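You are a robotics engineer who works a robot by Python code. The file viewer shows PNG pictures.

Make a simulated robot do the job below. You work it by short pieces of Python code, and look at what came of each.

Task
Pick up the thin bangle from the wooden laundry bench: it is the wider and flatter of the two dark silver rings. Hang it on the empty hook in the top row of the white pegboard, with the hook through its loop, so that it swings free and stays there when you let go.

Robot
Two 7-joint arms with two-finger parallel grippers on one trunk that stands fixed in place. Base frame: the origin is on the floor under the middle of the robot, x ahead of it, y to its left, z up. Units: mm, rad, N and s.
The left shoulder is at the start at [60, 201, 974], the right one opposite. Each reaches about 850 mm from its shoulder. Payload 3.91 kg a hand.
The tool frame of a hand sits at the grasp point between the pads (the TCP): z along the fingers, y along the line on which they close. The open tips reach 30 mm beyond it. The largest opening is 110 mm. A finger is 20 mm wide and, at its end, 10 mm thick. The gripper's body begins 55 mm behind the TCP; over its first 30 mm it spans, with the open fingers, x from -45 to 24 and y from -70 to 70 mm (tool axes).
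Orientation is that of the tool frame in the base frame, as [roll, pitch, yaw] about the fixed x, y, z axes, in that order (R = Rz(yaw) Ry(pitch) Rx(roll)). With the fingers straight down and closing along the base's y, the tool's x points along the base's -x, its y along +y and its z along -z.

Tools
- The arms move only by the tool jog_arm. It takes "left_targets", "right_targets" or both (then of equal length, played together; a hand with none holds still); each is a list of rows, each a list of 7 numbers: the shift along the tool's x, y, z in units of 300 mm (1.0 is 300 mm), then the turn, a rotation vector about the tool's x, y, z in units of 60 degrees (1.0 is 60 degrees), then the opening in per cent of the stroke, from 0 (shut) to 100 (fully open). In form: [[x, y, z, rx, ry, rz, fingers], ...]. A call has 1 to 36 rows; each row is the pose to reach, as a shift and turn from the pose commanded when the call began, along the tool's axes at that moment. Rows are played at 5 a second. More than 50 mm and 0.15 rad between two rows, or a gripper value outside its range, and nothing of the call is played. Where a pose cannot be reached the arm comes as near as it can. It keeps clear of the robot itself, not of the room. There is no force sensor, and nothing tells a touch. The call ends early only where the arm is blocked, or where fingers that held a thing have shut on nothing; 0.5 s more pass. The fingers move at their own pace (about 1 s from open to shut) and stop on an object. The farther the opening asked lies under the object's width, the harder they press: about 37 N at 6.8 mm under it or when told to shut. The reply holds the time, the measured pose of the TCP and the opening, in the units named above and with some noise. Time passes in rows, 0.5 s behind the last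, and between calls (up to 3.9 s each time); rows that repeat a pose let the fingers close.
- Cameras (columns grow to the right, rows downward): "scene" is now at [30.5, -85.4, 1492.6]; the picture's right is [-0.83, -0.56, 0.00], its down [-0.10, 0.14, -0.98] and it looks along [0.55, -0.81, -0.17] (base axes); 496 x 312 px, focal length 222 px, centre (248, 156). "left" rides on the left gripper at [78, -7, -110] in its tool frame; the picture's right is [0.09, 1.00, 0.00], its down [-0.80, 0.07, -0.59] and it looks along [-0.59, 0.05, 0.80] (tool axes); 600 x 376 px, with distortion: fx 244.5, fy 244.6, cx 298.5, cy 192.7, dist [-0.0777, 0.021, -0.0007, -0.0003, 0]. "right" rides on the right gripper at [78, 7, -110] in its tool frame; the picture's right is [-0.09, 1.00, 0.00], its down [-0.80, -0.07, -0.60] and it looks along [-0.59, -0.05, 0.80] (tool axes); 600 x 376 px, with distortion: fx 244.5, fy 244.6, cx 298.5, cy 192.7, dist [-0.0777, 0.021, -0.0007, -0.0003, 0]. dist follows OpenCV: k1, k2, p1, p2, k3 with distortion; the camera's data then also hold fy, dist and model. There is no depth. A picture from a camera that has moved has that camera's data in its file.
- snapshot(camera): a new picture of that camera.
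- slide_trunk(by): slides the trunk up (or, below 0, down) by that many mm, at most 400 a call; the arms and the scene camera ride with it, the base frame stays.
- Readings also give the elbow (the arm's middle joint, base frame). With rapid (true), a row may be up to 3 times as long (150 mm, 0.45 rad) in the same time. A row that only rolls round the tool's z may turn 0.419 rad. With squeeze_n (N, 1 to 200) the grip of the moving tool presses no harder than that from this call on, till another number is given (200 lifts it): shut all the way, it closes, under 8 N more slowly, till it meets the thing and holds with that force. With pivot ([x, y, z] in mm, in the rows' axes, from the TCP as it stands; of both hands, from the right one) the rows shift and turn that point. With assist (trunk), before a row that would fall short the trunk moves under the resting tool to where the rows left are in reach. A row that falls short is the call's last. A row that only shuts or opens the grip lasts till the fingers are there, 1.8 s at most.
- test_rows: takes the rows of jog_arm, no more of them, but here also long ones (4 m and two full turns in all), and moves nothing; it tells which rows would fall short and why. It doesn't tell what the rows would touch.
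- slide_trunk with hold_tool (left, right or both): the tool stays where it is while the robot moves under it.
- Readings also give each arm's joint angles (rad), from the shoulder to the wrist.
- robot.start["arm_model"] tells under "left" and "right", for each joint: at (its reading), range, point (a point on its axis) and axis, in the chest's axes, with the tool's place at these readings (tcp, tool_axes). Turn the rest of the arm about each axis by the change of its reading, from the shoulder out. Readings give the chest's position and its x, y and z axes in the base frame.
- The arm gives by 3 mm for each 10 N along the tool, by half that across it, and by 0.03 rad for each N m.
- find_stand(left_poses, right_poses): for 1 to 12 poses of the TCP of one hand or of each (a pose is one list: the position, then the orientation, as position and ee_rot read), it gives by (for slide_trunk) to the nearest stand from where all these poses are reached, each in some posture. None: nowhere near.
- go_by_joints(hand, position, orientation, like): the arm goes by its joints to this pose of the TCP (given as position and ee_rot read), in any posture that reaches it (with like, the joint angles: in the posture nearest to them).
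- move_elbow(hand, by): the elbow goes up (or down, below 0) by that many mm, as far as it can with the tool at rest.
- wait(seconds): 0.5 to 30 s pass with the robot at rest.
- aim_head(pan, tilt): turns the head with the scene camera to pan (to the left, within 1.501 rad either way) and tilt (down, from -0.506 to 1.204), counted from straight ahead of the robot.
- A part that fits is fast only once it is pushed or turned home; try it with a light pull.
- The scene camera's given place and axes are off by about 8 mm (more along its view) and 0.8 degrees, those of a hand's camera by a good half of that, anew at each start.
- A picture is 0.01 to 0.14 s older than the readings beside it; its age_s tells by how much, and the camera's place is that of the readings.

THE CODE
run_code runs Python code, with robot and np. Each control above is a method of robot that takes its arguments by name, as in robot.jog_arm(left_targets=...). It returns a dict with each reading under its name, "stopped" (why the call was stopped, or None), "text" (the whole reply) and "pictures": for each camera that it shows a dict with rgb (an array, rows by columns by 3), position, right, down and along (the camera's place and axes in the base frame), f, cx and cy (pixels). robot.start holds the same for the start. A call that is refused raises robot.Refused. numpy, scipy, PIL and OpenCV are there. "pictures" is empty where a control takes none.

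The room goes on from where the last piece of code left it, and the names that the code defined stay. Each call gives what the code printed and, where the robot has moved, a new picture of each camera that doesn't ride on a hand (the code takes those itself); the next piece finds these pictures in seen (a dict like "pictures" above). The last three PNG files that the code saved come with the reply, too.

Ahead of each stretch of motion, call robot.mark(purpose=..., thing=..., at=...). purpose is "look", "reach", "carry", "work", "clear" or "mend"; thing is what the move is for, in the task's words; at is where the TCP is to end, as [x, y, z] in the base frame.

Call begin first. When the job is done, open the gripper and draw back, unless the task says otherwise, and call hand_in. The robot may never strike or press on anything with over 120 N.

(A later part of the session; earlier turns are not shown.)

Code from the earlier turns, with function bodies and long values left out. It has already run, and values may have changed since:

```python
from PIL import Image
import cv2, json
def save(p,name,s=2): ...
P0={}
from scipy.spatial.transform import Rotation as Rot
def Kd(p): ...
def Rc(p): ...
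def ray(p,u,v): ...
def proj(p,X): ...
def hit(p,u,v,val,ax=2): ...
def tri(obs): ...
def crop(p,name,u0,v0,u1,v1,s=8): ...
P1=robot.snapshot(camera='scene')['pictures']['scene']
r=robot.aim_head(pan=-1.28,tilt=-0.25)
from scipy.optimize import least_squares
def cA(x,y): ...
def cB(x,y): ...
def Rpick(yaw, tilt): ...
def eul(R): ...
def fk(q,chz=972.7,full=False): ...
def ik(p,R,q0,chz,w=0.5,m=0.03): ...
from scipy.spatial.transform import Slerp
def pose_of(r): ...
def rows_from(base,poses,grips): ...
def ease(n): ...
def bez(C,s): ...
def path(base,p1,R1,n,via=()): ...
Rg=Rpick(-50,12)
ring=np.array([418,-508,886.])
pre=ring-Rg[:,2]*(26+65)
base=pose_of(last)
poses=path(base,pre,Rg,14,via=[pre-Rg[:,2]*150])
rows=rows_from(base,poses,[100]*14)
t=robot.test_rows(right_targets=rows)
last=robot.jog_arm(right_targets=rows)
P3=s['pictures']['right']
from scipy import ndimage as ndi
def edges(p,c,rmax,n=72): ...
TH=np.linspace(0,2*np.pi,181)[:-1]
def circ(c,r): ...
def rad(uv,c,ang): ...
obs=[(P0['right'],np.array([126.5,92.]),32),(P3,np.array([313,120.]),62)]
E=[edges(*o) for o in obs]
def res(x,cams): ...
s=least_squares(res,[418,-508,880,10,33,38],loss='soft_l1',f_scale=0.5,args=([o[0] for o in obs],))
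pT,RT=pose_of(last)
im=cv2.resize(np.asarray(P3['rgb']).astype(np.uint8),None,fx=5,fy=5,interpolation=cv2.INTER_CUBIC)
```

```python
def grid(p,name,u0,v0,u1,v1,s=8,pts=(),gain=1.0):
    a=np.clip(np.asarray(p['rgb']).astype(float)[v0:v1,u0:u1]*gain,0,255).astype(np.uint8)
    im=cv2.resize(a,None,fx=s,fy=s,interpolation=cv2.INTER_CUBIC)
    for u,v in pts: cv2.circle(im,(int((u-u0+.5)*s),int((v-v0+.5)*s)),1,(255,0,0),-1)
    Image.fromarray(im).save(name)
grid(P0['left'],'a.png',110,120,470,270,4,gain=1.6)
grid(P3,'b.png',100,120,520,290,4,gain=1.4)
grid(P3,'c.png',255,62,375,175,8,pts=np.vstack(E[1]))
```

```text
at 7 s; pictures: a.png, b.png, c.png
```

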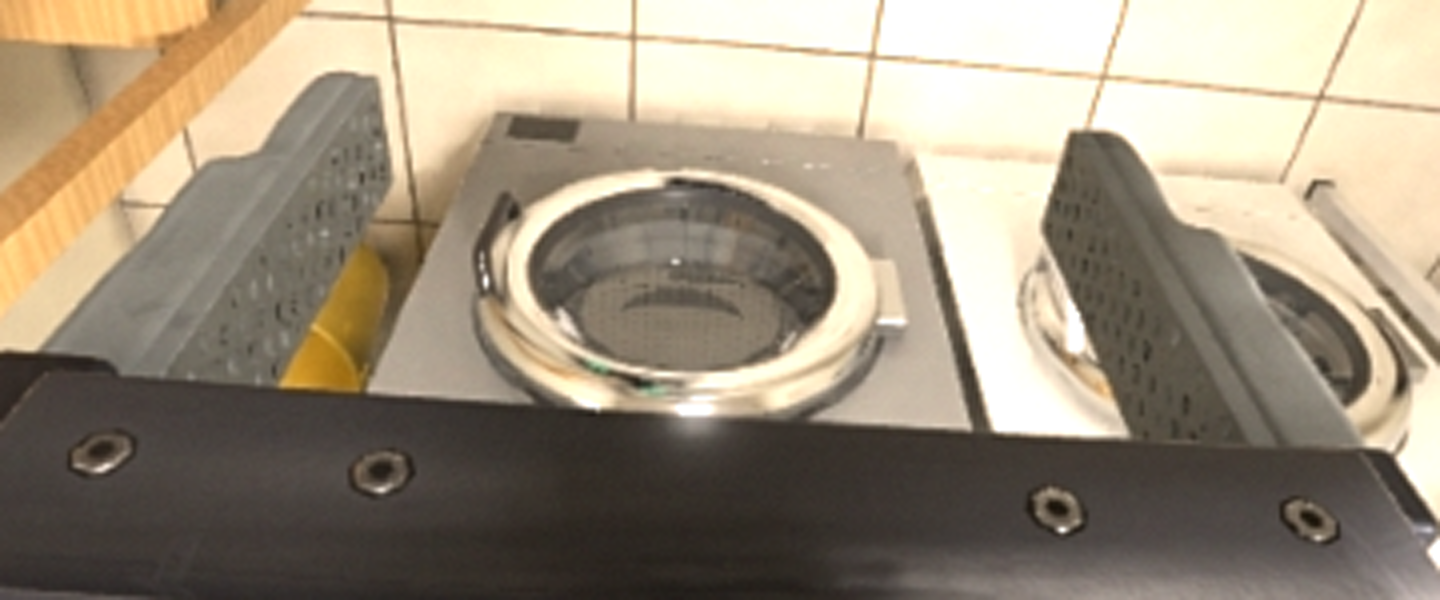

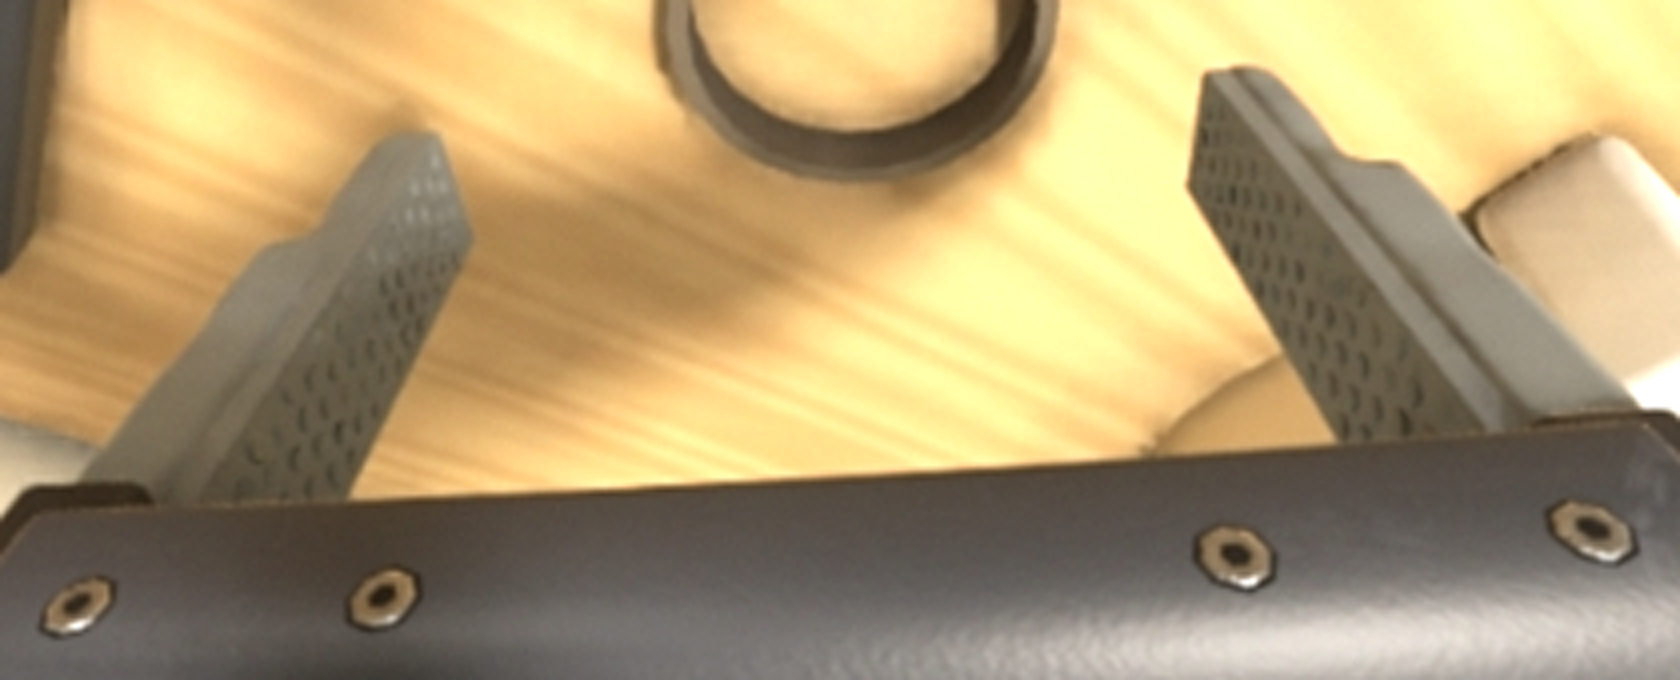

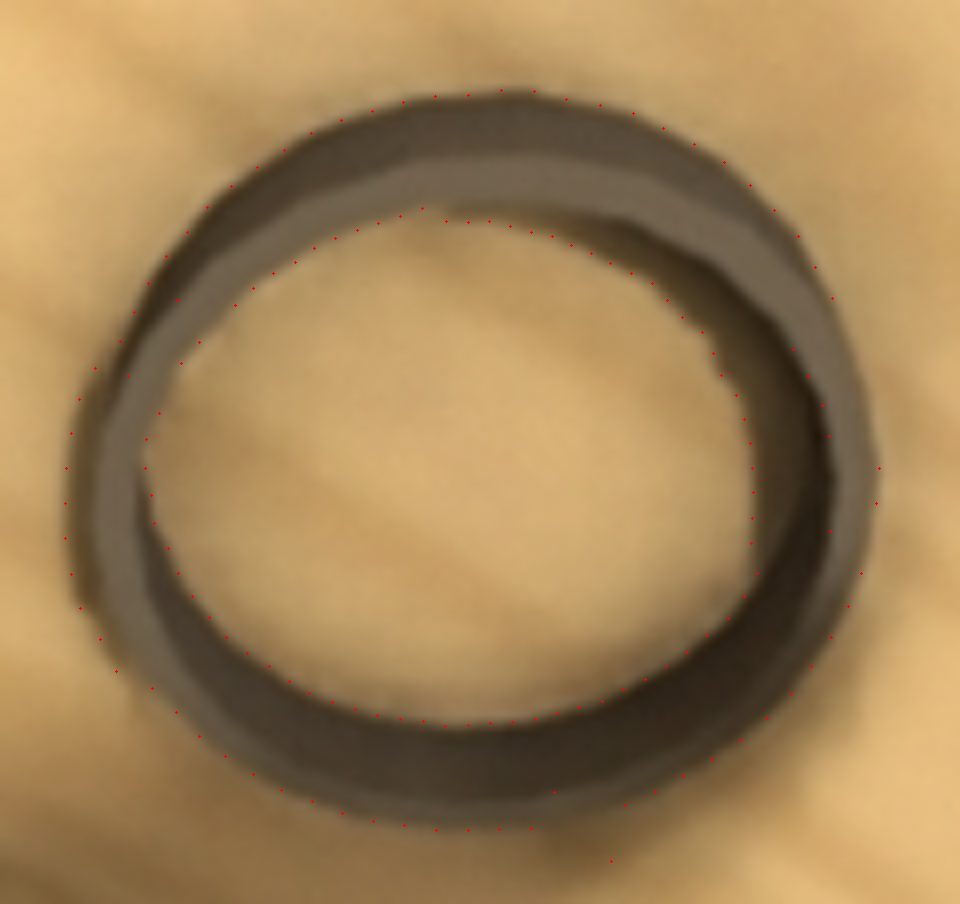

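```python
def adj(p,d):
    q=dict(p);R=Rc(p);U,_,Vt=np.linalg.svd(R);R=U@Vt
    q['position']=np.array(p['position'])+R@d[:3];R2=R@Rot.from_rotvec(np.radians(d[3:6])).as_matrix()
    q['right'],q['down'],q['along']=R2.T;return q
def intool(p,pos,rot):
    R=Rot.from_euler('xyz',rot).as_matrix();q=dict(p);q['position']=R.T@(np.array(p['position'])-pos)
    for k in('right','down','along'):q[k]=R.T@p[k]
    return q
TL=intool(P0['left'],robot.start['left_position'],robot.start['left_ee_rot'])
TR=intool(P3,last['right_position'],last['right_ee_rot'])
print(TL['position'],TL['along'],TR['position'],TR['along'])
TR0=intool(P0['right'],robot.start['right_position'],robot.start['right_ee_rot']);print(TR0['position'],Rc(TR0).T,Rc(TR).T)
uvL=np.array([(376,78),(391,178),(1071,132),(1041,230),(102,453),(381,472),(1056,509),(1310,520),(279,386),(1130,436)])/4+[110,120]-.5
uvR=np.array([(439,135),(473,238),(1204,74),(1187,186),(78,605),(384,598),(1235,557),(1592,531),(347,498),(1339,440)])/4+[100,120]-.5
def linedist(p,X0,X1,uv):
    pts_=proj(p,np.linspace(X0,X1,60));i=np.argmin(np.linalg.norm(pts_[:-1]-uv,axis=1));d=pts_[i+1]-pts_[i];d/=np.linalg.norm(d)
    e=uv-pts_[i];return d[0]*e[1]-d[1]*e[0]
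c8=lambda L:np.array(L)/8+[255,62]-.5
TO=c8([(500,153),(410,165),(300,205),(200,275),(130,365),(97,470),(97,570),(130,670),(200,740),(300,795),(450,828),(600,808),(740,738),(830,630),(878,490),(845,350),(760,240),(640,175)])
TI=c8([(470,203),(620,218),(720,268),(790,345),(833,460),(820,590),(720,720),(580,790),(450,803),(300,770),(200,690),(150,590),(143,470),(180,360),(260,280),(350,230)])
BO=c8([(500,91),(400,103),(300,138),(210,205),(620,110),(720,160)]);BI=c8([(460,726),(330,703),(230,640),(600,702),(720,625)])
def cres(p,C,R_,e):
    uv=proj(p,circ(C,R_));c=uv.mean(0);d=e-c
    return rad(uv,c,np.arctan2(d[:,1],d[:,0]))-np.hypot(*d.T)
def gres(dL,dR,g):
    w,sx,sz,y1,y2,zt=g;out=[]
    G=[(w,-55,zt),(-w,-55,zt),(w,55,zt),(-w,55,zt),(sx,-y2,sz),(sx,-y1,sz),(sx,y1,sz),(sx,y2,sz)]
    for T,d,uv in[(TL,dL,uvL),(TR,dR,uvR)]:
        c=adj(T,d);out+=list(((proj(c,G)-uv[:8])/0.4).ravel())
        out+=[linedist(c,(-w,-55,30),(-w,-55,-50),uv[8])/.4,linedist(c,(-w,55,30),(-w,55,-50),uv[9])/.4]
        out+=list(d/np.array([3,3,8,.45,.45,.45]))
    return out+[(zt-30)/.5,(sx-24)/2]
def full(x):
    dL,dR,g=x[:6],x[6:12],x[12:18];cx,cy,z0,h,Ri,Ro=x[18:24]
    out=gres(dL,dR,g)
    c3=adj(P3,dR);c0=adj(P0['right'],dR)
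    for e,z,R_ in[(TO,z0+h,Ro),(TI,z0+h,Ri),(BO,z0,Ro),(BI,z0,Ri)]: out+=list(cres(c3,[cx,cy,z],R_,e)/.5)
    out+=list(res(x[18:24],[c0])/1.5)
    return np.array(out)
x0=np.r_[np.zeros(12),9,24,-60,28,50,30,414,-495,895,9,31,36]
sol=least_squares(full,x0,loss='soft_l1');X=sol.x
sd=np.sqrt(np.diag(np.linalg.inv(sol.jac.T@sol.jac)))
for i in range(0,24,6):print(X[i:i+6],sd[i:i+6])
print(sol.fun[:50],np.std(sol.fun[50:]))
dR=X[6:12]
```

```text
[  77.392   -5.8   -111.675] [-0.591  0.052  0.805] [  76.31     5.884 -108.664] [-0.592 -0.053  0.804]
[  77.536    6.078 -110.578] [[-0.088  0.996 -0.   ]
 [-0.8   -0.071 -0.596]
 [-0.593 -0.052  0.803]] [[-0.087  0.996  0.001]
 [-0.801 -0.07  -0.595]
 [-0.592 -0.053  0.804]]
[ 2.877 -0.557  1.389 -0.432  0.335  0.142] [0.229 0.557 0.505 0.203 0.109 0.088]
[-0.713 -1.07  13.405  0.105 -0.641 -0.123] [0.206 0.467 0.472 0.125 0.08  0.068]
[  9.186  23.503 -62.534  24.641  44.933  29.969] [0.113 1.069 1.103 0.572 1.037 0.49 ]
[ 419.173 -495.839  897.326   11.787   30.713   34.242] [0.682 0.721 1.524 0.336 0.286 0.312]
[ 0.626  0.317  0.545  1.676 -0.554  0.152 -0.053 -1.562 -0.444 -0.473  0.533  0.033  0.252  0.486 -0.385  0.118 -1.771  0.644  0.959 -0.186  0.174 -0.959
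  0.743  0.316  0.1   -0.451  0.724  0.531  0.391 -0.15  -0.07   0.726 -0.177  0.576 -0.     0.077  0.157 -0.331 -0.287 -0.325 -0.361 -0.078 -0.238 -0.357
  1.676  0.233 -1.425 -0.273 -0.062 -0.249] 0.43348447907505994
at 7 s; pictures: none, as the robot has not moved
```

```python
SS=[robot.snapshot(camera='right') for _ in range(6)]
print(SS[0].keys())
for s_ in SS: print(s_['pictures']['right']['position'],s_['pictures']['right']['along'])
print(pT+RT@[78,6.9,-110])
TL['position']=np.array([77.7,-6.9,-110]);TR['position']=np.array([77.7,6.9,-110])
sol=least_squares(full,X,loss='soft_l1');X=sol.x
for i in range(0,24,6):print(X[i:i+6])
dR=X[6:12]
c3=adj(P3,dR);c0=adj(P0['right'],dR)
print('charger corner',tri([(c3,121,70),(c0,62,4)]))
print('small ring',tri([(P1,166.5,185),(c0,191,89)]), 'lighter',tri([(P1,189,195.5),(c0,175,29)]))
print('bench corner',tri([(P1,53.5,167),(adj(P0['left'],X[:6]),87,235)]))
cl=adj(P0['left'],X[:6])
for z in (880,890,900,910): print(z,hit(c0,281,238,z),hit(c0,238,0,z),hit(cl,87,235,z),hit(cl,0,68,z))
```

```text
dict_keys(['stopped', 'text', 'taken', 'pictures'])
[ 347.3 -414.6 1065.7] [ 0.442 -0.606 -0.662]
[ 347.3 -414.6 1065.7] [ 0.442 -0.606 -0.662]
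[ 347.3 -414.6 1065.7] [ 0.442 -0.606 -0.662]
[ 347.3 -414.6 1065.7] [ 0.442 -0.606 -0.662]
[ 347.3 -414.6 1065.7] [ 0.442 -0.606 -0.662]
[ 347.3 -414.6 1065.7] [ 0.442 -0.606 -0.662]
[ 346.837 -412.468 1066.655]
[ 3.882  0.979  0.126 -0.364  0.354  0.145]
[-1.399 -0.457 15.363  0.213 -0.736 -0.124]
[  9.203  22.819 -62.146  24.946  45.484  29.975]
[ 419.853 -498.28   894.929   11.931   30.934   34.482]
charger corner (array([ 294.409, -535.688,  897.129]), [array([ 0.169, -0.153]), array([-0.143, -0.039])])
small ring (array([ 430.124, -391.824,  886.131]), [array([ 0.253, -0.312]), array([ 0.747, -0.028])]) lighter (array([ 342.502, -388.61 ,  883.311]), [array([ 0.273, -0.38 ]), array([0.964, 0.023])])
bench corner (array([ 824.886, -293.14 ,  905.301]), [array([-1.861, -2.569]), array([ 2.074, -3.712])])
880 [ 804.474 -290.732  880.   ] [ 318.087 -287.1    880.   ] [ 869.788 -335.591  880.   ] [ 452.282 -304.333  880.   ]
890 [ 793.999 -288.574  890.   ] [ 318.867 -285.026  890.   ] [ 857.959 -323.586  890.   ] [ 449.834 -293.03   890.   ]
900 [ 783.524 -286.416  900.   ] [ 319.646 -282.953  900.   ] [ 846.131 -311.58   900.   ] [ 447.386 -281.727  900.   ]
910 [ 773.05  -284.259  910.   ] [ 320.426 -280.879  910.   ] [ 834.302 -299.575  910.   ] [ 444.938 -270.424  910.   ]
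at 7 s; pictures: none, as the robot has not moved
```

```python
cmd=(pre,Rg)
gp=np.array([415.6,-492.0,931.0])
poses=path(cmd,gp,Rg,5)
robot.mark(purpose='reach',thing='thin bangle',at=gp.tolist())
last=robot.jog_arm(right_targets=rows_from(cmd,poses,[95,90,85,80,80]));print(last['text']);cmd=poses[-1]
P4=robot.snapshot(camera='right')['pictures']['right'];save(P4,'right.png')
c4=adj(P4,dR)
cx,cy,z0,h,Ri,Ro=X[18:24]
pp=np.vstack([proj(c4,circ([cx,cy,z],r_))[::4] for z,r_ in[(z0+h,Ro),(z0+h,Ri)]])
grid(P4,'a.png',215,80,405,225,6,pts=pp)
print(intool(P4,last['right_position'],last['right_ee_rot'])['position'],P4['position'])
```

```text
t: 8.0
left_position: [420.4, 201.6, 1213.8]
left_ee_rot: [3.142, -0.001, -3.141]
left_width: 110.1
left_joint angles: [-0.511, 0.279, -0.162, 0.99, -0.309, 1.983, 0.243]
left_elbow: [141.4, 271.5, 1293.9]
right_position: [415.2, -492.0, 931.4]
right_ee_rot: [3.139, 0.206, 2.265]
right_width: 88.1
right_joint angles: [0.099, 0.26, -0.518, 1.635, -0.271, 0.892, 0.403]
right_elbow: [146.0, -322.9, 1276.6]
right joints allow a turn about the tool's z of: [3.491, -3.491]
trunk travel left (down, up): [-418.0, 172.0]
chest position: [1.1, -0.7, 972.8]
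chest axes: [[1.0, 0.0, -0.0015], [0.0, 1.0, 0.0005], [0.0015, -0.0005, 1.0]]
head pan, tilt: [-1.281, -0.251]
[  79.014    6.938 -108.744] [ 356.6 -411.2 1021.7]
at 8 s; pictures: scene, right.png, a.png
```

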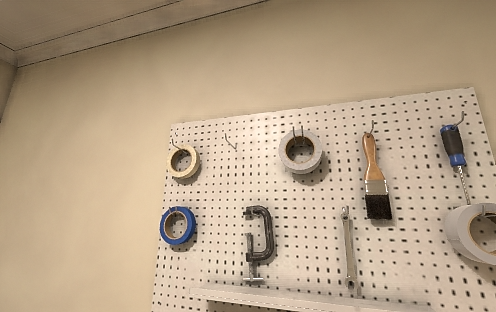

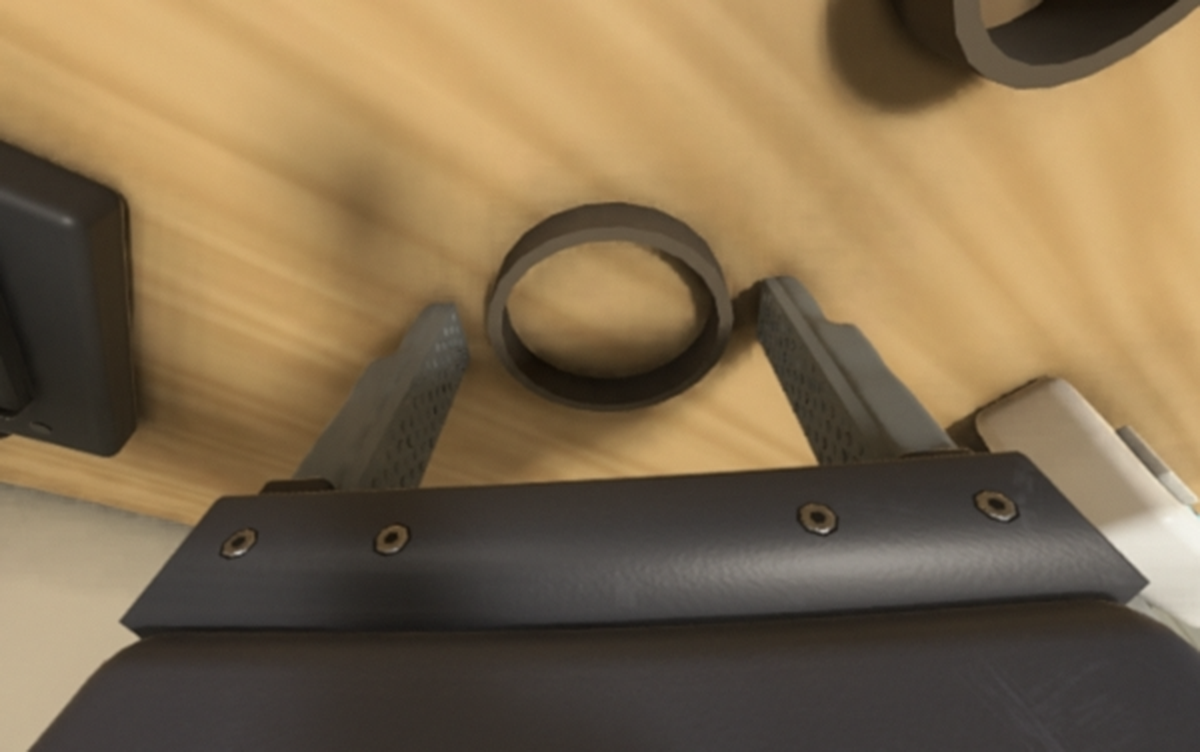

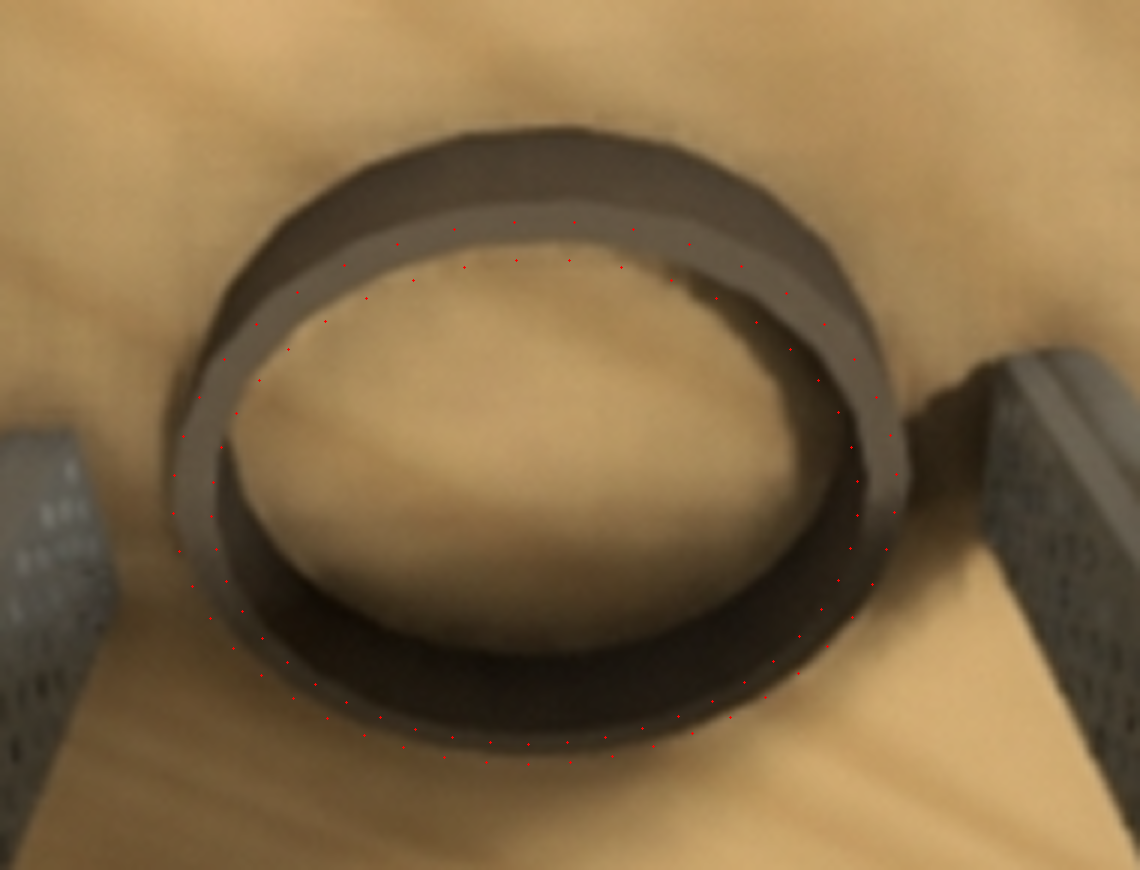

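```python
last=robot.jog_arm(right_targets=[[0,0,0,0,0,0,0]],squeeze_n=18);print(last['text'])
P5=robot.snapshot(camera='right')['pictures']['right'];grid(P5,'a.png',200,80,420,245,5)
```

```text
t: 9.8
left_position: [420.5, 201.7, 1213.7]
left_ee_rot: [3.142, -0.001, -3.141]
left_width: 110.1
left_joint angles: [-0.511, 0.279, -0.162, 0.99, -0.309, 1.983, 0.243]
left_elbow: [141.4, 271.5, 1293.9]
right_position: [415.3, -492.0, 931.6]
right_ee_rot: [3.134, 0.208, 2.265]
right_width: 66.3
right_joint angles: [0.103, 0.26, -0.517, 1.634, -0.265, 0.892, 0.398]
right_elbow: [146.0, -322.9, 1276.6]
right joints allow a turn about the tool's z of: [3.491, -3.491]
trunk travel left (down, up): [-418.0, 172.0]
chest position: [1.0, -0.7, 972.8]
chest axes: [[1.0, 0.0, -0.0014], [0.0, 1.0, 0.0004], [0.0014, -0.0004, 1.0]]
head pan, tilt: [-1.281, -0.251]
at 10 s; pictures: scene, a.png
```

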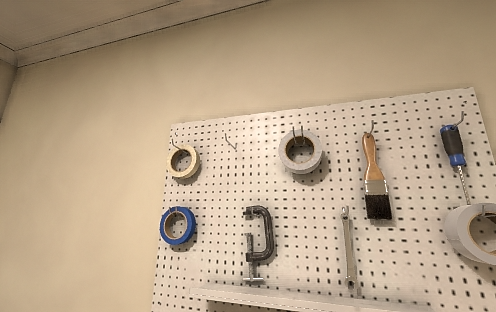

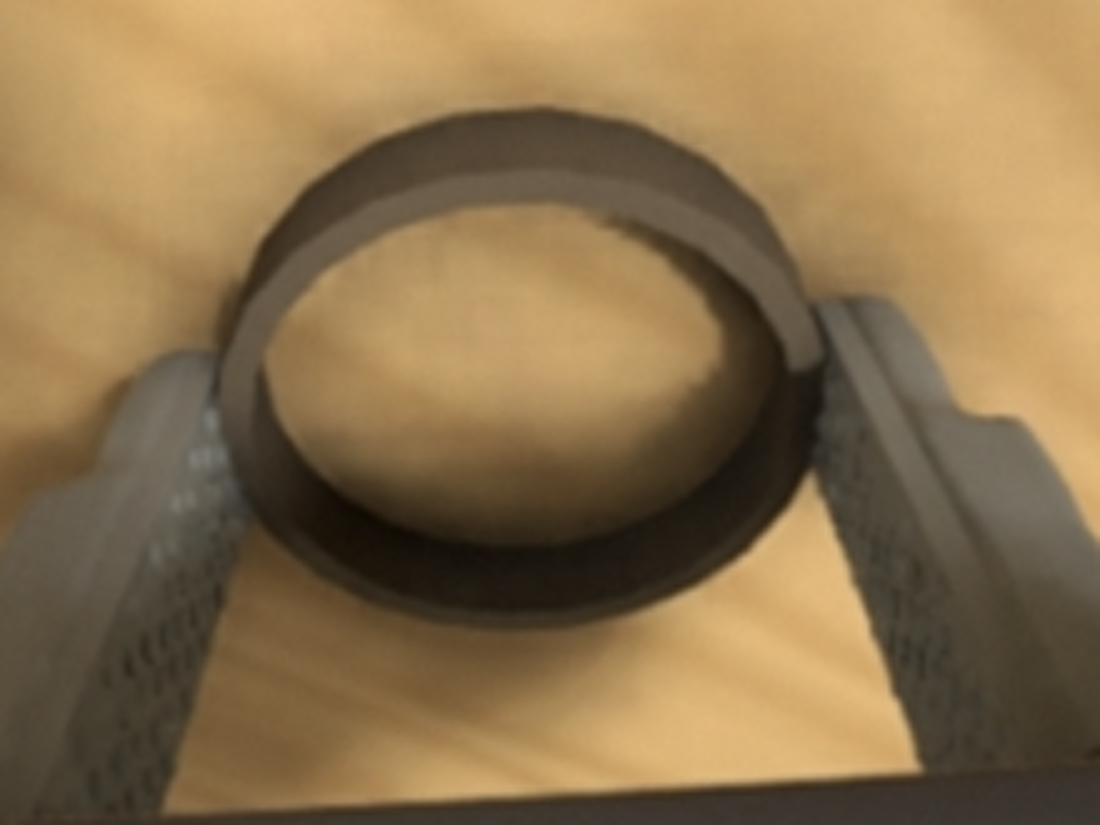

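```python
robot.mark(purpose='carry',thing='thin bangle',at=[415,-492,1100])
last=robot.slide_trunk(by=168);print(last['text'])
P6=robot.snapshot(camera='right')['pictures']['right'];save(P6,'right.png')
P7=robot.snapshot(camera='scene')['pictures']['scene']
uv=proj(P7,[[238,-750,1737],[238,-667,1740],[238,-658,1759]]);print(uv,P7['position'])
u7,v7=(uv.mean(0)-30).astype(int);print(u7,v7)
crop(P7,'a.png',u7,v7,u7+60,v7+60,14)
```

```text
t: 11.9
left_position: [421.0, 200.7, 1335.1]
left_ee_rot: [3.142, -0.001, -3.139]
left_width: 110.1
left_joint angles: [-0.518, 0.291, -0.169, 0.949, -0.309, 2.011, 0.236]
left_elbow: [143.6, 266.4, 1409.4]
right_position: [416.4, -491.3, 1054.1]
right_ee_rot: [3.139, 0.208, 2.268]
right_width: 43.2
right_joint angles: [0.072, 0.25, -0.541, 1.623, -0.269, 0.916, 0.4]
right_elbow: [142.4, -317.0, 1394.7]
trunk travel left (down, up): [-533.0, 57.0]
chest position: [1.6, -1.5, 1087.2]
chest axes: [[1.0, 0.0, -0.002], [0.0, 1.0, 0.0006], [0.002, -0.0007, 1.0]]
head pan, tilt: [-1.281, -0.251]
stopped: the held thing left the tool; the commanded pose is now the measured one
[[235.465 183.984]
 [225.519 179.382]
 [224.478 172.197]] [  -1.3  -88.2 1649.1]
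198 148
at 13 s; pictures: scene, right.png, a.png
```

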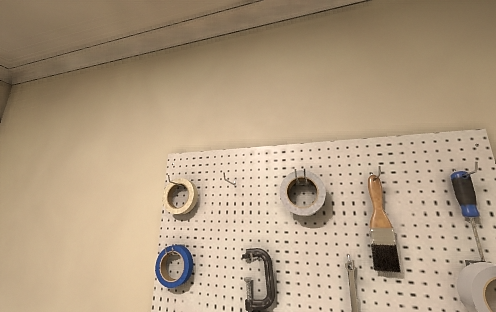

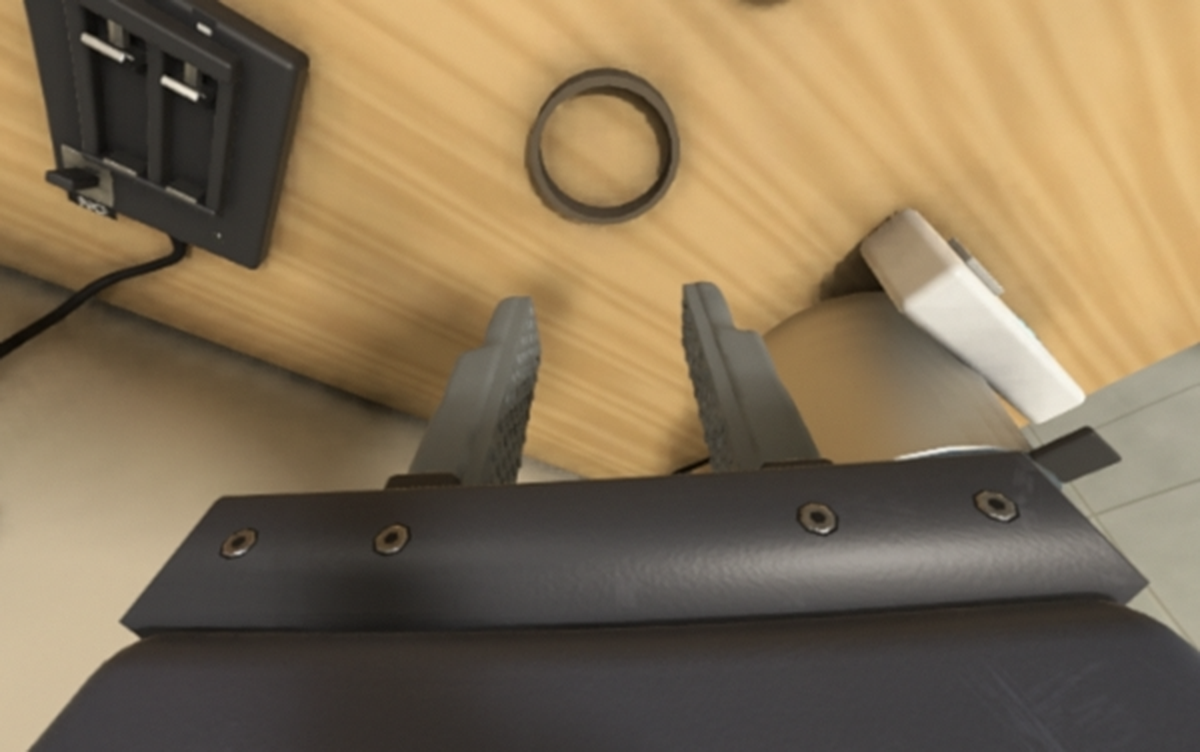

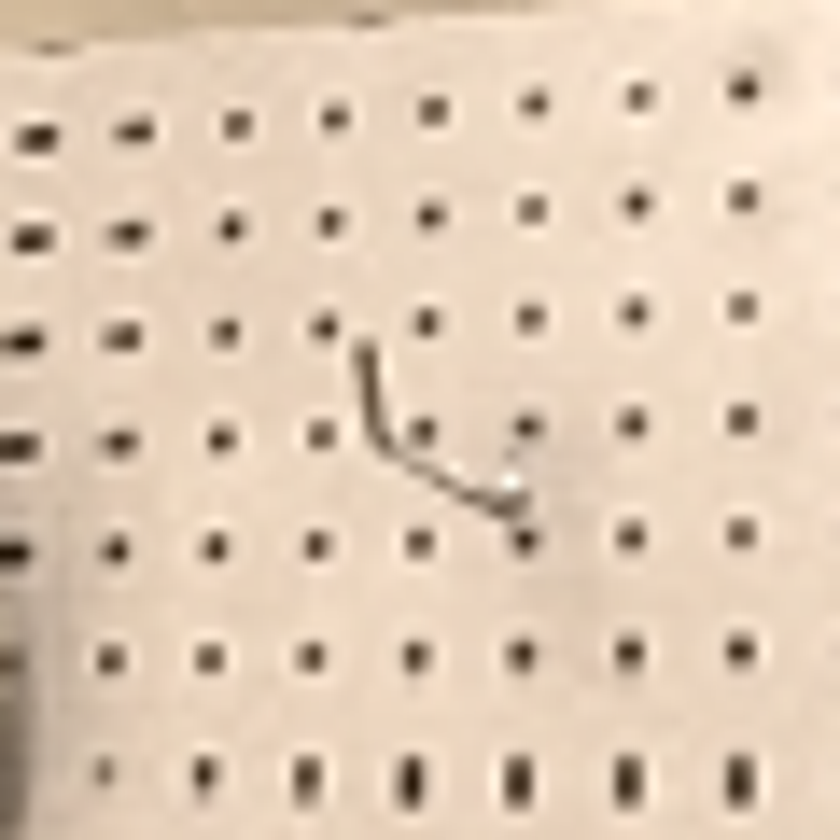

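```python
c6=adj(P6,dR)
pp=np.vstack([proj(c6,circ([cx,cy,z],r_))[::4] for z,r_ in[(z0+h,Ro),(z0+h,Ri)]])
grid(P6,'a.png',250,22,355,125,9,pts=pp)
print(P6['position'],P6['age_s'],intool(P6,last['right_position'],last['right_ee_rot'])['position'])
c6_=lambda L:np.array(L)/6+[215,80]-.5
TO4=c6_([(560,200),(450,208),(350,250),(250,320),(195,410),(175,500),(200,590),(280,680),(400,735),(540,755),(700,728),(820,655),(890,560),(907,470),(865,340),(790,270),(690,220)])
TI4=c6_([(540,240),(420,262),(310,318),(245,390),(218,490),(240,590),(340,685),(540,735),(720,695),(830,600),(866,490),(820,360),(740,288),(640,250)])
BO4=c6_([(560,126),(460,136),(360,170),(280,225),(670,148),(770,195)]);BI4=c6_([(540,655),(400,632),(680,630),(300,575)])
cT=adj(TR,dR)
def ringpts(C,R,r_,z): return (np.stack([r_*np.cos(TH),r_*np.sin(TH),np.full_like(TH,z)],1))@R.T+C
def cres2(p,P_,e):
    uv=proj(p,P_);c=uv.mean(0);d=e-c
    return rad(uv,c,np.arctan2(d[:,1],d[:,0]))-np.hypot(*d.T)
def fit_tool(sets,Ro=34.2,x0=(0,0,25,0,0.2,12,30.7)):
    def f(x):
        R=Rot.from_rotvec([x[3],x[4],0]).as_matrix()
        return np.concatenate([cres2(cT,ringpts(x[:3],R,r_,z),e) for e,r_,z in zip(sets,[Ro,x[6],Ro,x[6]],[0,0,x[5],x[5]])])
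    s=least_squares(f,x0);return s.x,np.std(s.fun)
for Ro_ in(33.5,34.2,35): print(Ro_,fit_tool([TO4,TI4,BO4,BI4],Ro_))
print('charger corner',tri([(c3,121,70),(c0,62,4),(c4,63,97),(c6,153.5,28)]))
print('charger corner2',tri([(c3,99,188),(c4,56,228),(c6,127.5,134)]))
```

```text
[ 356.9 -412.  1143.9] 0.04 [  78.32     5.582 -108.294]
33.5 (array([ 0.101,  0.293, 20.503,  0.003,  0.201, 11.647, 29.945]), np.float64(0.31882003808529047))
34.2 (array([-1.34 ,  0.2  , 22.966,  0.003,  0.201, 11.89 , 30.571]), np.float64(0.31882003811863285))
35 (array([-2.988,  0.095, 25.781,  0.003,  0.201, 12.168, 31.286]), np.float64(0.31882003814153875))
charger corner (array([ 294.124, -534.97 ,  896.032]), [array([ 0.663, -2.056]), array([ 0.833, -0.302]), array([-1.933,  2.522]), array([0.366, 1.564])])
charger corner2 (array([ 294.709, -647.563,  912.758]), [array([ 0.16 , -0.553]), array([0.57 , 0.656]), array([-0.468, -0.084])])
at 13 s; pictures: a.png
```

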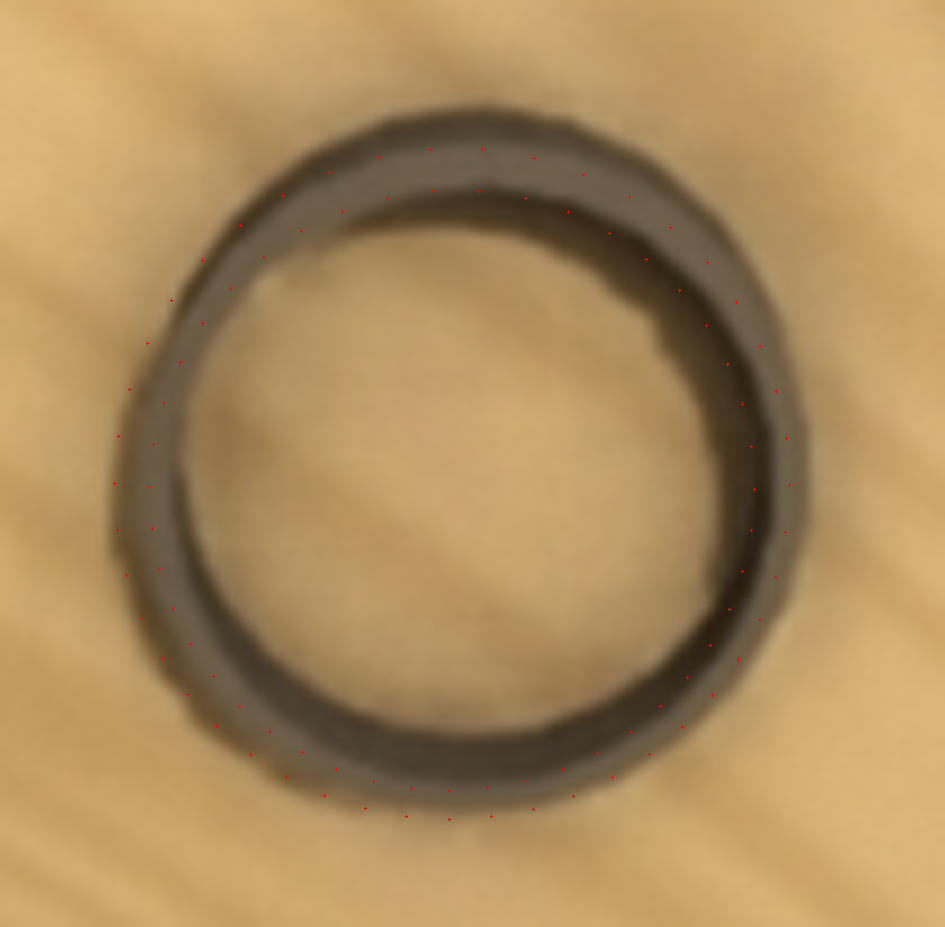

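```python
c9=lambda L:np.array(L)/9+[250,22]-.5
TO6=c9([(480,138),(390,152),(290,200),(210,275),(160,365),(139,480),(152,600),(205,700),(300,777),(460,813),(600,785),(720,700),(790,585),(808,480),(782,350),(720,250),(600,162)])
TI6=c9([(485,183),(370,208),(600,212),(700,285),(760,390),(772,490),(745,610),(650,730),(470,783),(320,750),(220,670),(178,570),(172,460)])
BO6=c9([(480,105),(390,120),(575,122),(660,168),(300,165)]);BI6=c9([(480,734),(340,700),(600,705),(230,610),(670,650)])
def fit_w(c,sets,Ro):
    def f(x): return np.concatenate([cres(c,[x[0],x[1],z],r_,e) for e,r_,z in zip(sets,[Ro,x[4],Ro,x[4]],[x[2],x[2],x[2]-x[3],x[2]-x[3]])])
    s=least_squares(f,[419,-497,908,12,30]);return s.x,round(np.std(s.fun),2)
for Ro_ in(33.5,34.2,35,36):
    print(Ro_)
    for c,S in[(c3,[TO,TI,BO,BI]),(c4,[TO4,TI4,BO4,BI4]),(c6,[TO6,TI6,BO6,BI6])]: print('  ',fit_w(c,S,Ro_))
print(P4['position'],P5['position'],P4['along'],P5['along'])
# photometric plane
def ortho(c,z,xs,ys):
    Xg,Yg=np.meshgrid(xs,ys);uv=proj(c,np.c_[Xg.ravel(),Yg.ravel(),np.full(Xg.size,z)]).reshape(*Xg.shape,2).astype(np.float32)
    return cv2.remap(np.asarray(c['rgb']).astype(np.uint8),uv[...,0],uv[...,1],cv2.INTER_CUBIC)
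xs=np.arange(270,560,.6);ys=np.arange(-350,-640,-.6)
Image.fromarray(np.vstack([np.hstack([ortho(c,895,xs,ys) for c in(c0,c3)]),np.hstack([ortho(c,895,xs,ys) for c in(c4,c6)])])).save('a.png')
grid(P4,'b.png',340,120,420,200,12,gain=1.8)
```

```text
33.5
   (array([ 417.86 , -496.12 ,  911.33 ,   11.742,   30.015]), np.float64(0.31))
   (array([ 417.569, -494.07 ,  910.307,   11.481,   29.948]), np.float64(0.34))
   (array([ 419.615, -494.743,  913.013,   11.736,   30.08 ]), np.float64(0.36))
34.2
   (array([ 419.22 , -497.617,  908.324,   11.988,   30.642]), np.float64(0.31))
   (array([ 418.73 , -495.596,  908.2  ,   11.721,   30.574]), np.float64(0.34))
   (array([ 420.812, -496.267,  908.41 ,   11.982,   30.708]), np.float64(0.36))
35
   (array([ 420.775, -499.329,  904.89 ,   12.268,   31.359]), np.float64(0.31))
   (array([ 420.057, -497.34 ,  905.793,   11.995,   31.289]), np.float64(0.34))
   (array([ 422.179, -498.008,  903.149,   12.262,   31.426]), np.float64(0.36))
36
   (array([ 422.718, -501.468,  900.596,   12.618,   32.255]), np.float64(0.31))
   (array([ 421.715, -499.52 ,  902.783,   12.338,   32.183]), np.float64(0.34))
   (array([ 423.889, -500.185,  896.572,   12.612,   32.324]), np.float64(0.36))
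[ 356.6 -411.2 1021.7] [ 356.5 -412.  1022. ] [ 0.439 -0.605 -0.664] [ 0.44  -0.604 -0.664]
at 13 s; pictures: a.png, b.png
```

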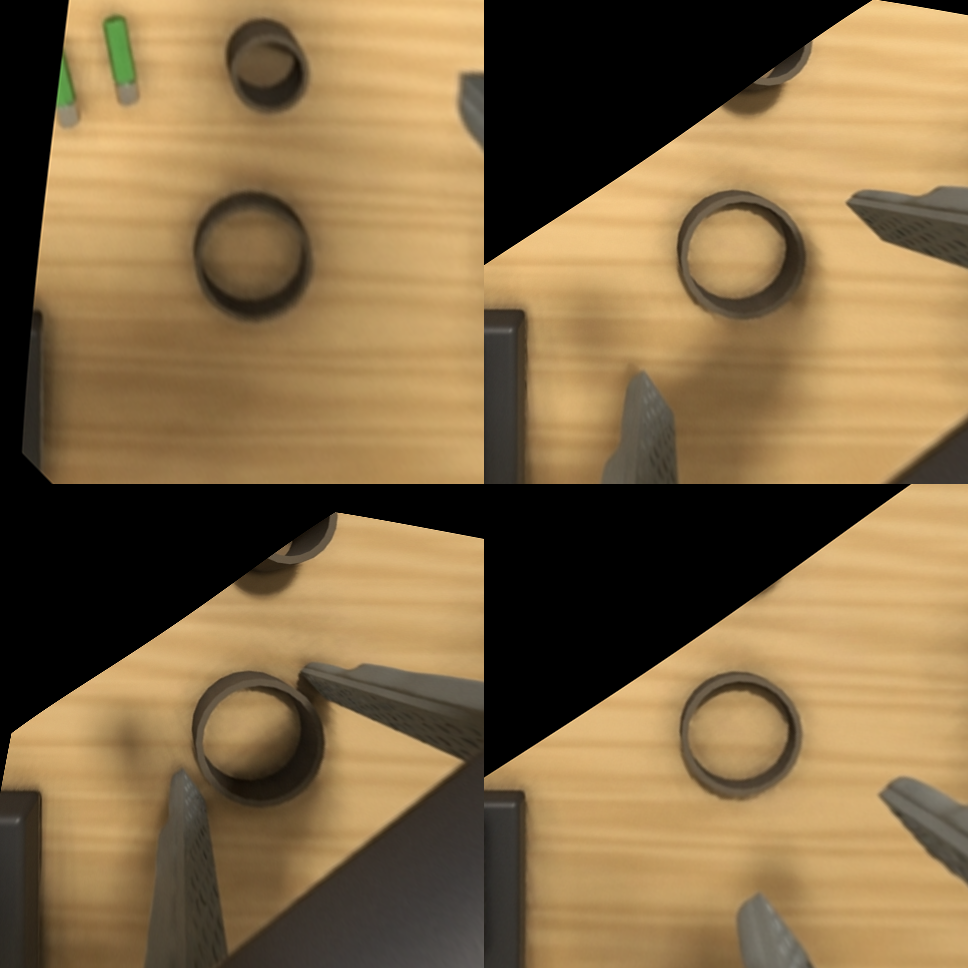

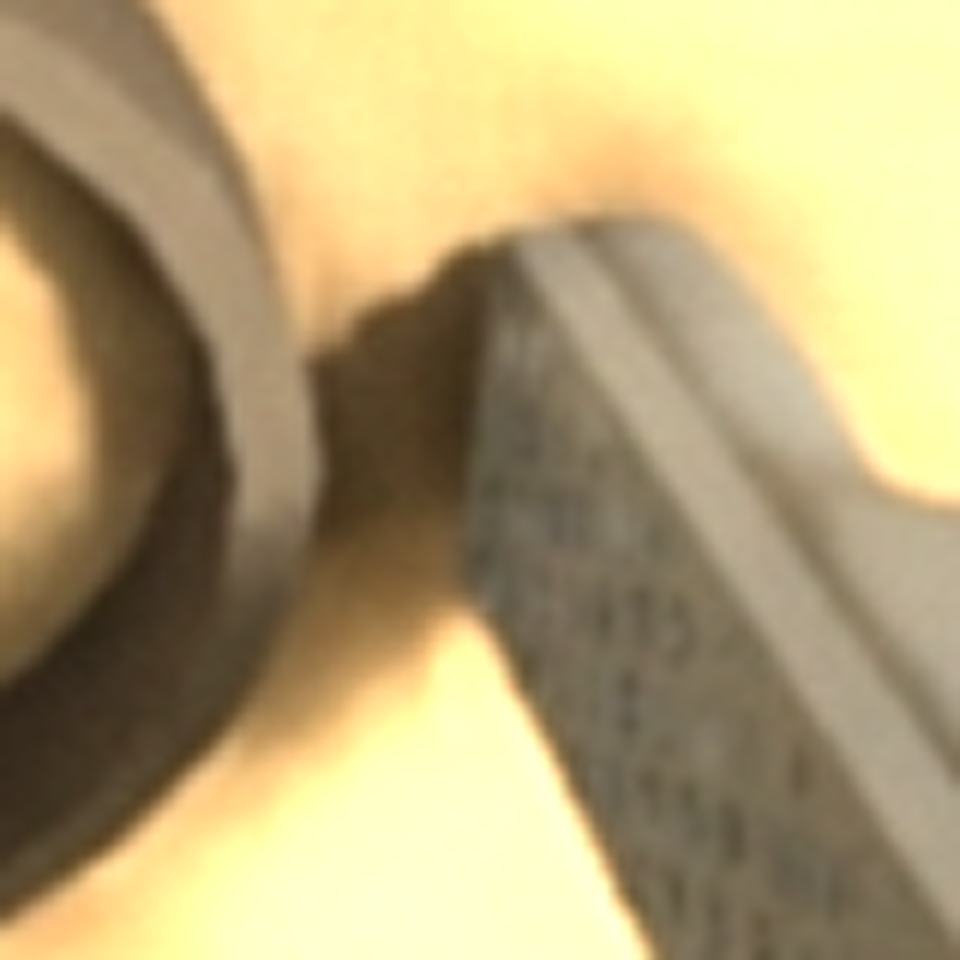

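```python
gp=np.array([420.8,-496.3,926.6]);Rg=Rpick(-50,0)
robot.mark(purpose='mend',thing='thin bangle',at=gp.tolist())
last=robot.slide_trunk(by=53,hold_tool='right');print(last['text'])
cmd=pose_of(last)
poses=path(cmd,gp,Rg,9,via=[gp+[0,0,45]])
rows=rows_from(cmd,poses,[80]*9)
t=robot.test_rows(right_targets=rows);print(t['text'])
if 'every row' in t['text']:
    last=robot.jog_arm(right_targets=rows);print(last['text']);cmd=poses[-1]
    P8=robot.snapshot(camera='right')['pictures']['right'];save(P8,'right.png')
    grid(P8,'a.png',215,80,405,225,6,gain=1.3)
    print(intool(P8,last['right_position'],last['right_ee_rot'])['position'],P8['position'])
```

```text
t: 14.0
left_position: [421.5, 200.3, 1389.0]
left_ee_rot: [3.142, -0.001, -3.141]
left_width: 110.1
left_joint angles: [-0.511, 0.288, -0.159, 0.96, -0.312, 2.004, 0.239]
left_elbow: [143.5, 267.6, 1464.3]
right_position: [415.7, -491.7, 1052.5]
right_ee_rot: [3.14, 0.208, 2.264]
right_width: 0.8
right_joint angles: [0.138, 0.337, -0.529, 1.698, -0.236, 0.749, 0.384]
right_elbow: [169.5, -324.1, 1437.0]
trunk travel left (down, up): [-586.0, 4.0]
chest position: [2.3, -0.3, 1142.0]
chest axes: [[1.0, 0.0, -0.0016], [0.0, 1.0, 0.0006], [0.0016, -0.0006, 1.0]]
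head pan, tilt: [-1.281, -0.251]
every row is in reach
t: 16.2
left_position: [421.2, 200.6, 1389.3]
left_ee_rot: [3.142, -0.001, -3.141]
left_width: 110.1
left_joint angles: [-0.511, 0.288, -0.161, 0.96, -0.312, 2.004, 0.239]
left_elbow: [143.5, 267.6, 1464.3]
right_position: [420.6, -496.4, 930.1]
right_ee_rot: [-3.141, 0.001, 2.268]
right_width: 87.7
right_joint angles: [0.389, 0.66, -0.401, 1.555, -0.04, 0.738, 0.215]
right_elbow: [250.4, -366.4, 1365.6]
right joints allow a turn about the tool's z of: [3.491, -3.84]
trunk travel left (down, up): [-586.0, 4.0]
chest position: [2.1, -0.0, 1142.1]
chest axes: [[1.0, 0.0, -0.0014], [0.0, 1.0, 0.0004], [0.0014, -0.0004, 1.0]]
head pan, tilt: [-1.281, -0.251]
[  79.271    6.546 -109.083] [ 374.7 -431.3 1039.1]
at 16 s; pictures: scene, right.png, a.png
```

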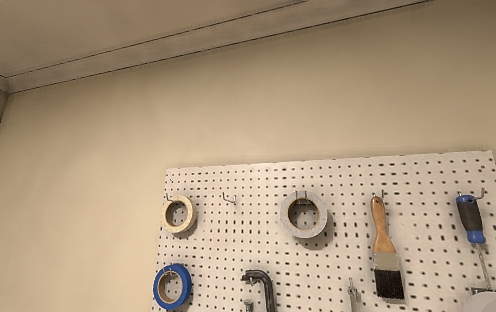

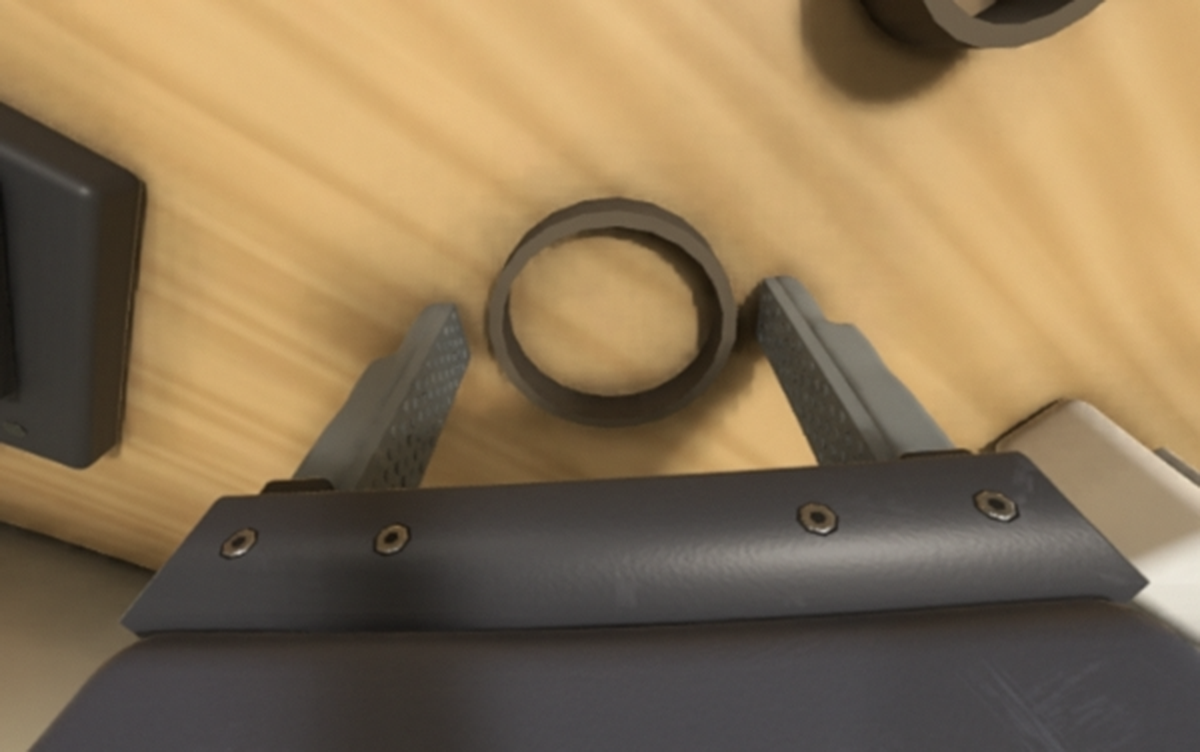

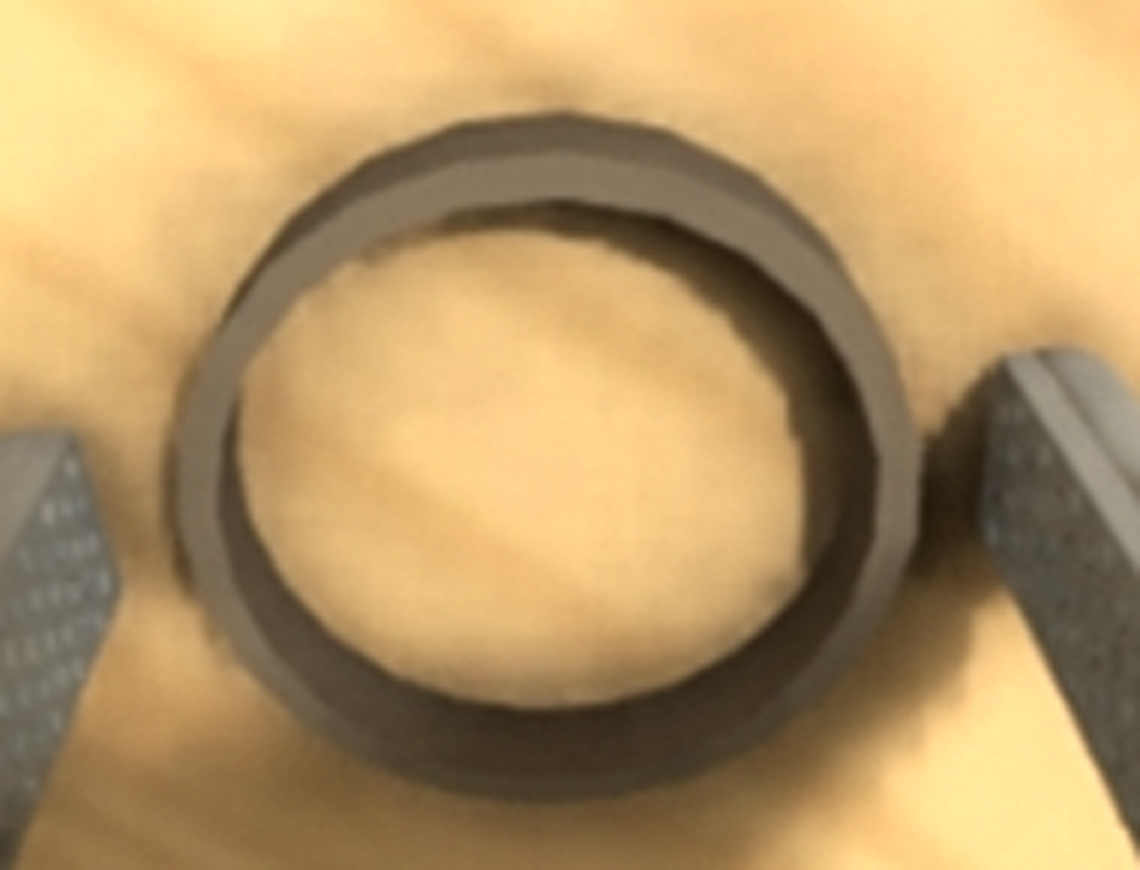

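```python
TO8=c6_([(565,150),(450,162),(340,208),(250,290),(195,390),(178,490),(192,590),(250,690),(370,768),(540,801),(690,775),(820,690),(895,590),(920,470),(885,340),(800,240),(690,172)])
TI8=c6_([(560,199),(450,211),(670,217),(770,275),(845,365),(877,470),(855,590),(780,690),(550,778),(380,748),(270,670),(220,540),(230,420),(280,325)])
BO8=c6_([(565,111),(460,124),(360,167),(670,131),(770,190)]);BI8=c6_([(545,711),(400,682),(300,607),(690,678),(780,608)])
print(fit_tool([TO8,TI8,BO8,BI8]))
c8_=adj(P8,dR);print(fit_w(c8_,[TO8,TI8,BO8,BI8],34.2))
Pn=robot.snapshot(camera='right')['pictures']['right'];print(Pn['position'])
print(proj(cT,[(9.2,-43.9,30),(-9.2,-43.9,30),(9.2,43.9,30),(-9.2,43.9,30)]),c6_([(73,432),(121,590),(1000,358),(979,525)]))
```

```text
(array([ 0.295,  0.768, 20.536,  0.028, -0.006, 11.805, 30.494]), np.float64(0.49710701408892005))
(array([ 419.81 , -494.486,  908.776,   11.612,   30.518]), np.float64(0.59))
[ 374.7 -431.3 1039.1]
[[227.659 151.505]
 [235.255 178.01 ]
 [380.933 139.319]
 [377.925 167.632]] [[226.667 151.5  ]
 [234.667 177.833]
 [381.167 139.167]
 [377.667 167.   ]]
at 16 s; pictures: none, as the robot has not moved
```

```python
robot.mark(purpose='mend',thing='thin bangle',at=[420.8,-496.3,950])
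last=robot.jog_arm(right_targets=[[0,0,0,0,0,0,0]],squeeze_n=200);print(last['t'],last['right_position'],last['right_width'],last['stopped'])
P9=robot.snapshot(camera='right')['pictures']['right']
poses=path(cmd,cmd[0]+[0,0,23],Rg,4)
last=robot.jog_arm(right_targets=rows_from(cmd,poses,[0]*4));cmd=poses[-1];print(last['text'],cmd[0])
P10=robot.snapshot(camera='right')['pictures']['right']
grid(P9,'a.png',215,80,405,225,6,gain=1.3);grid(P10,'b.png',215,80,405,225,6,gain=1.3)
```

```text
17.5 [421.2, -495.3, 929.6] 61.7 None
t: 18.6
left_position: [421.4, 200.4, 1389.5]
left_ee_rot: [3.142, -0.001, -3.141]
left_width: 110.1
left_joint angles: [-0.511, 0.288, -0.159, 0.958, -0.312, 2.005, 0.239]
left_elbow: [143.5, 267.6, 1464.3]
right_position: [421.0, -496.5, 950.7]
right_ee_rot: [-3.139, 0.0, 2.268]
right_width: 61.7
right_joint angles: [0.367, 0.618, -0.41, 1.552, -0.052, 0.787, 0.225]
right_elbow: [243.3, -363.6, 1375.4]
right joints allow a turn about the tool's z of: [3.491, -3.665]
trunk travel left (down, up): [-586.0, 4.0]
chest position: [2.4, -0.3, 1142.0]
chest axes: [[1.0, 0.0, -0.0017], [0.0, 1.0, 0.0006], [0.0017, -0.0006, 1.0]]
head pan, tilt: [-1.281, -0.251] [ 420.8 -496.3  949.6]
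at 19 s; pictures: scene, a.png, b.png
```

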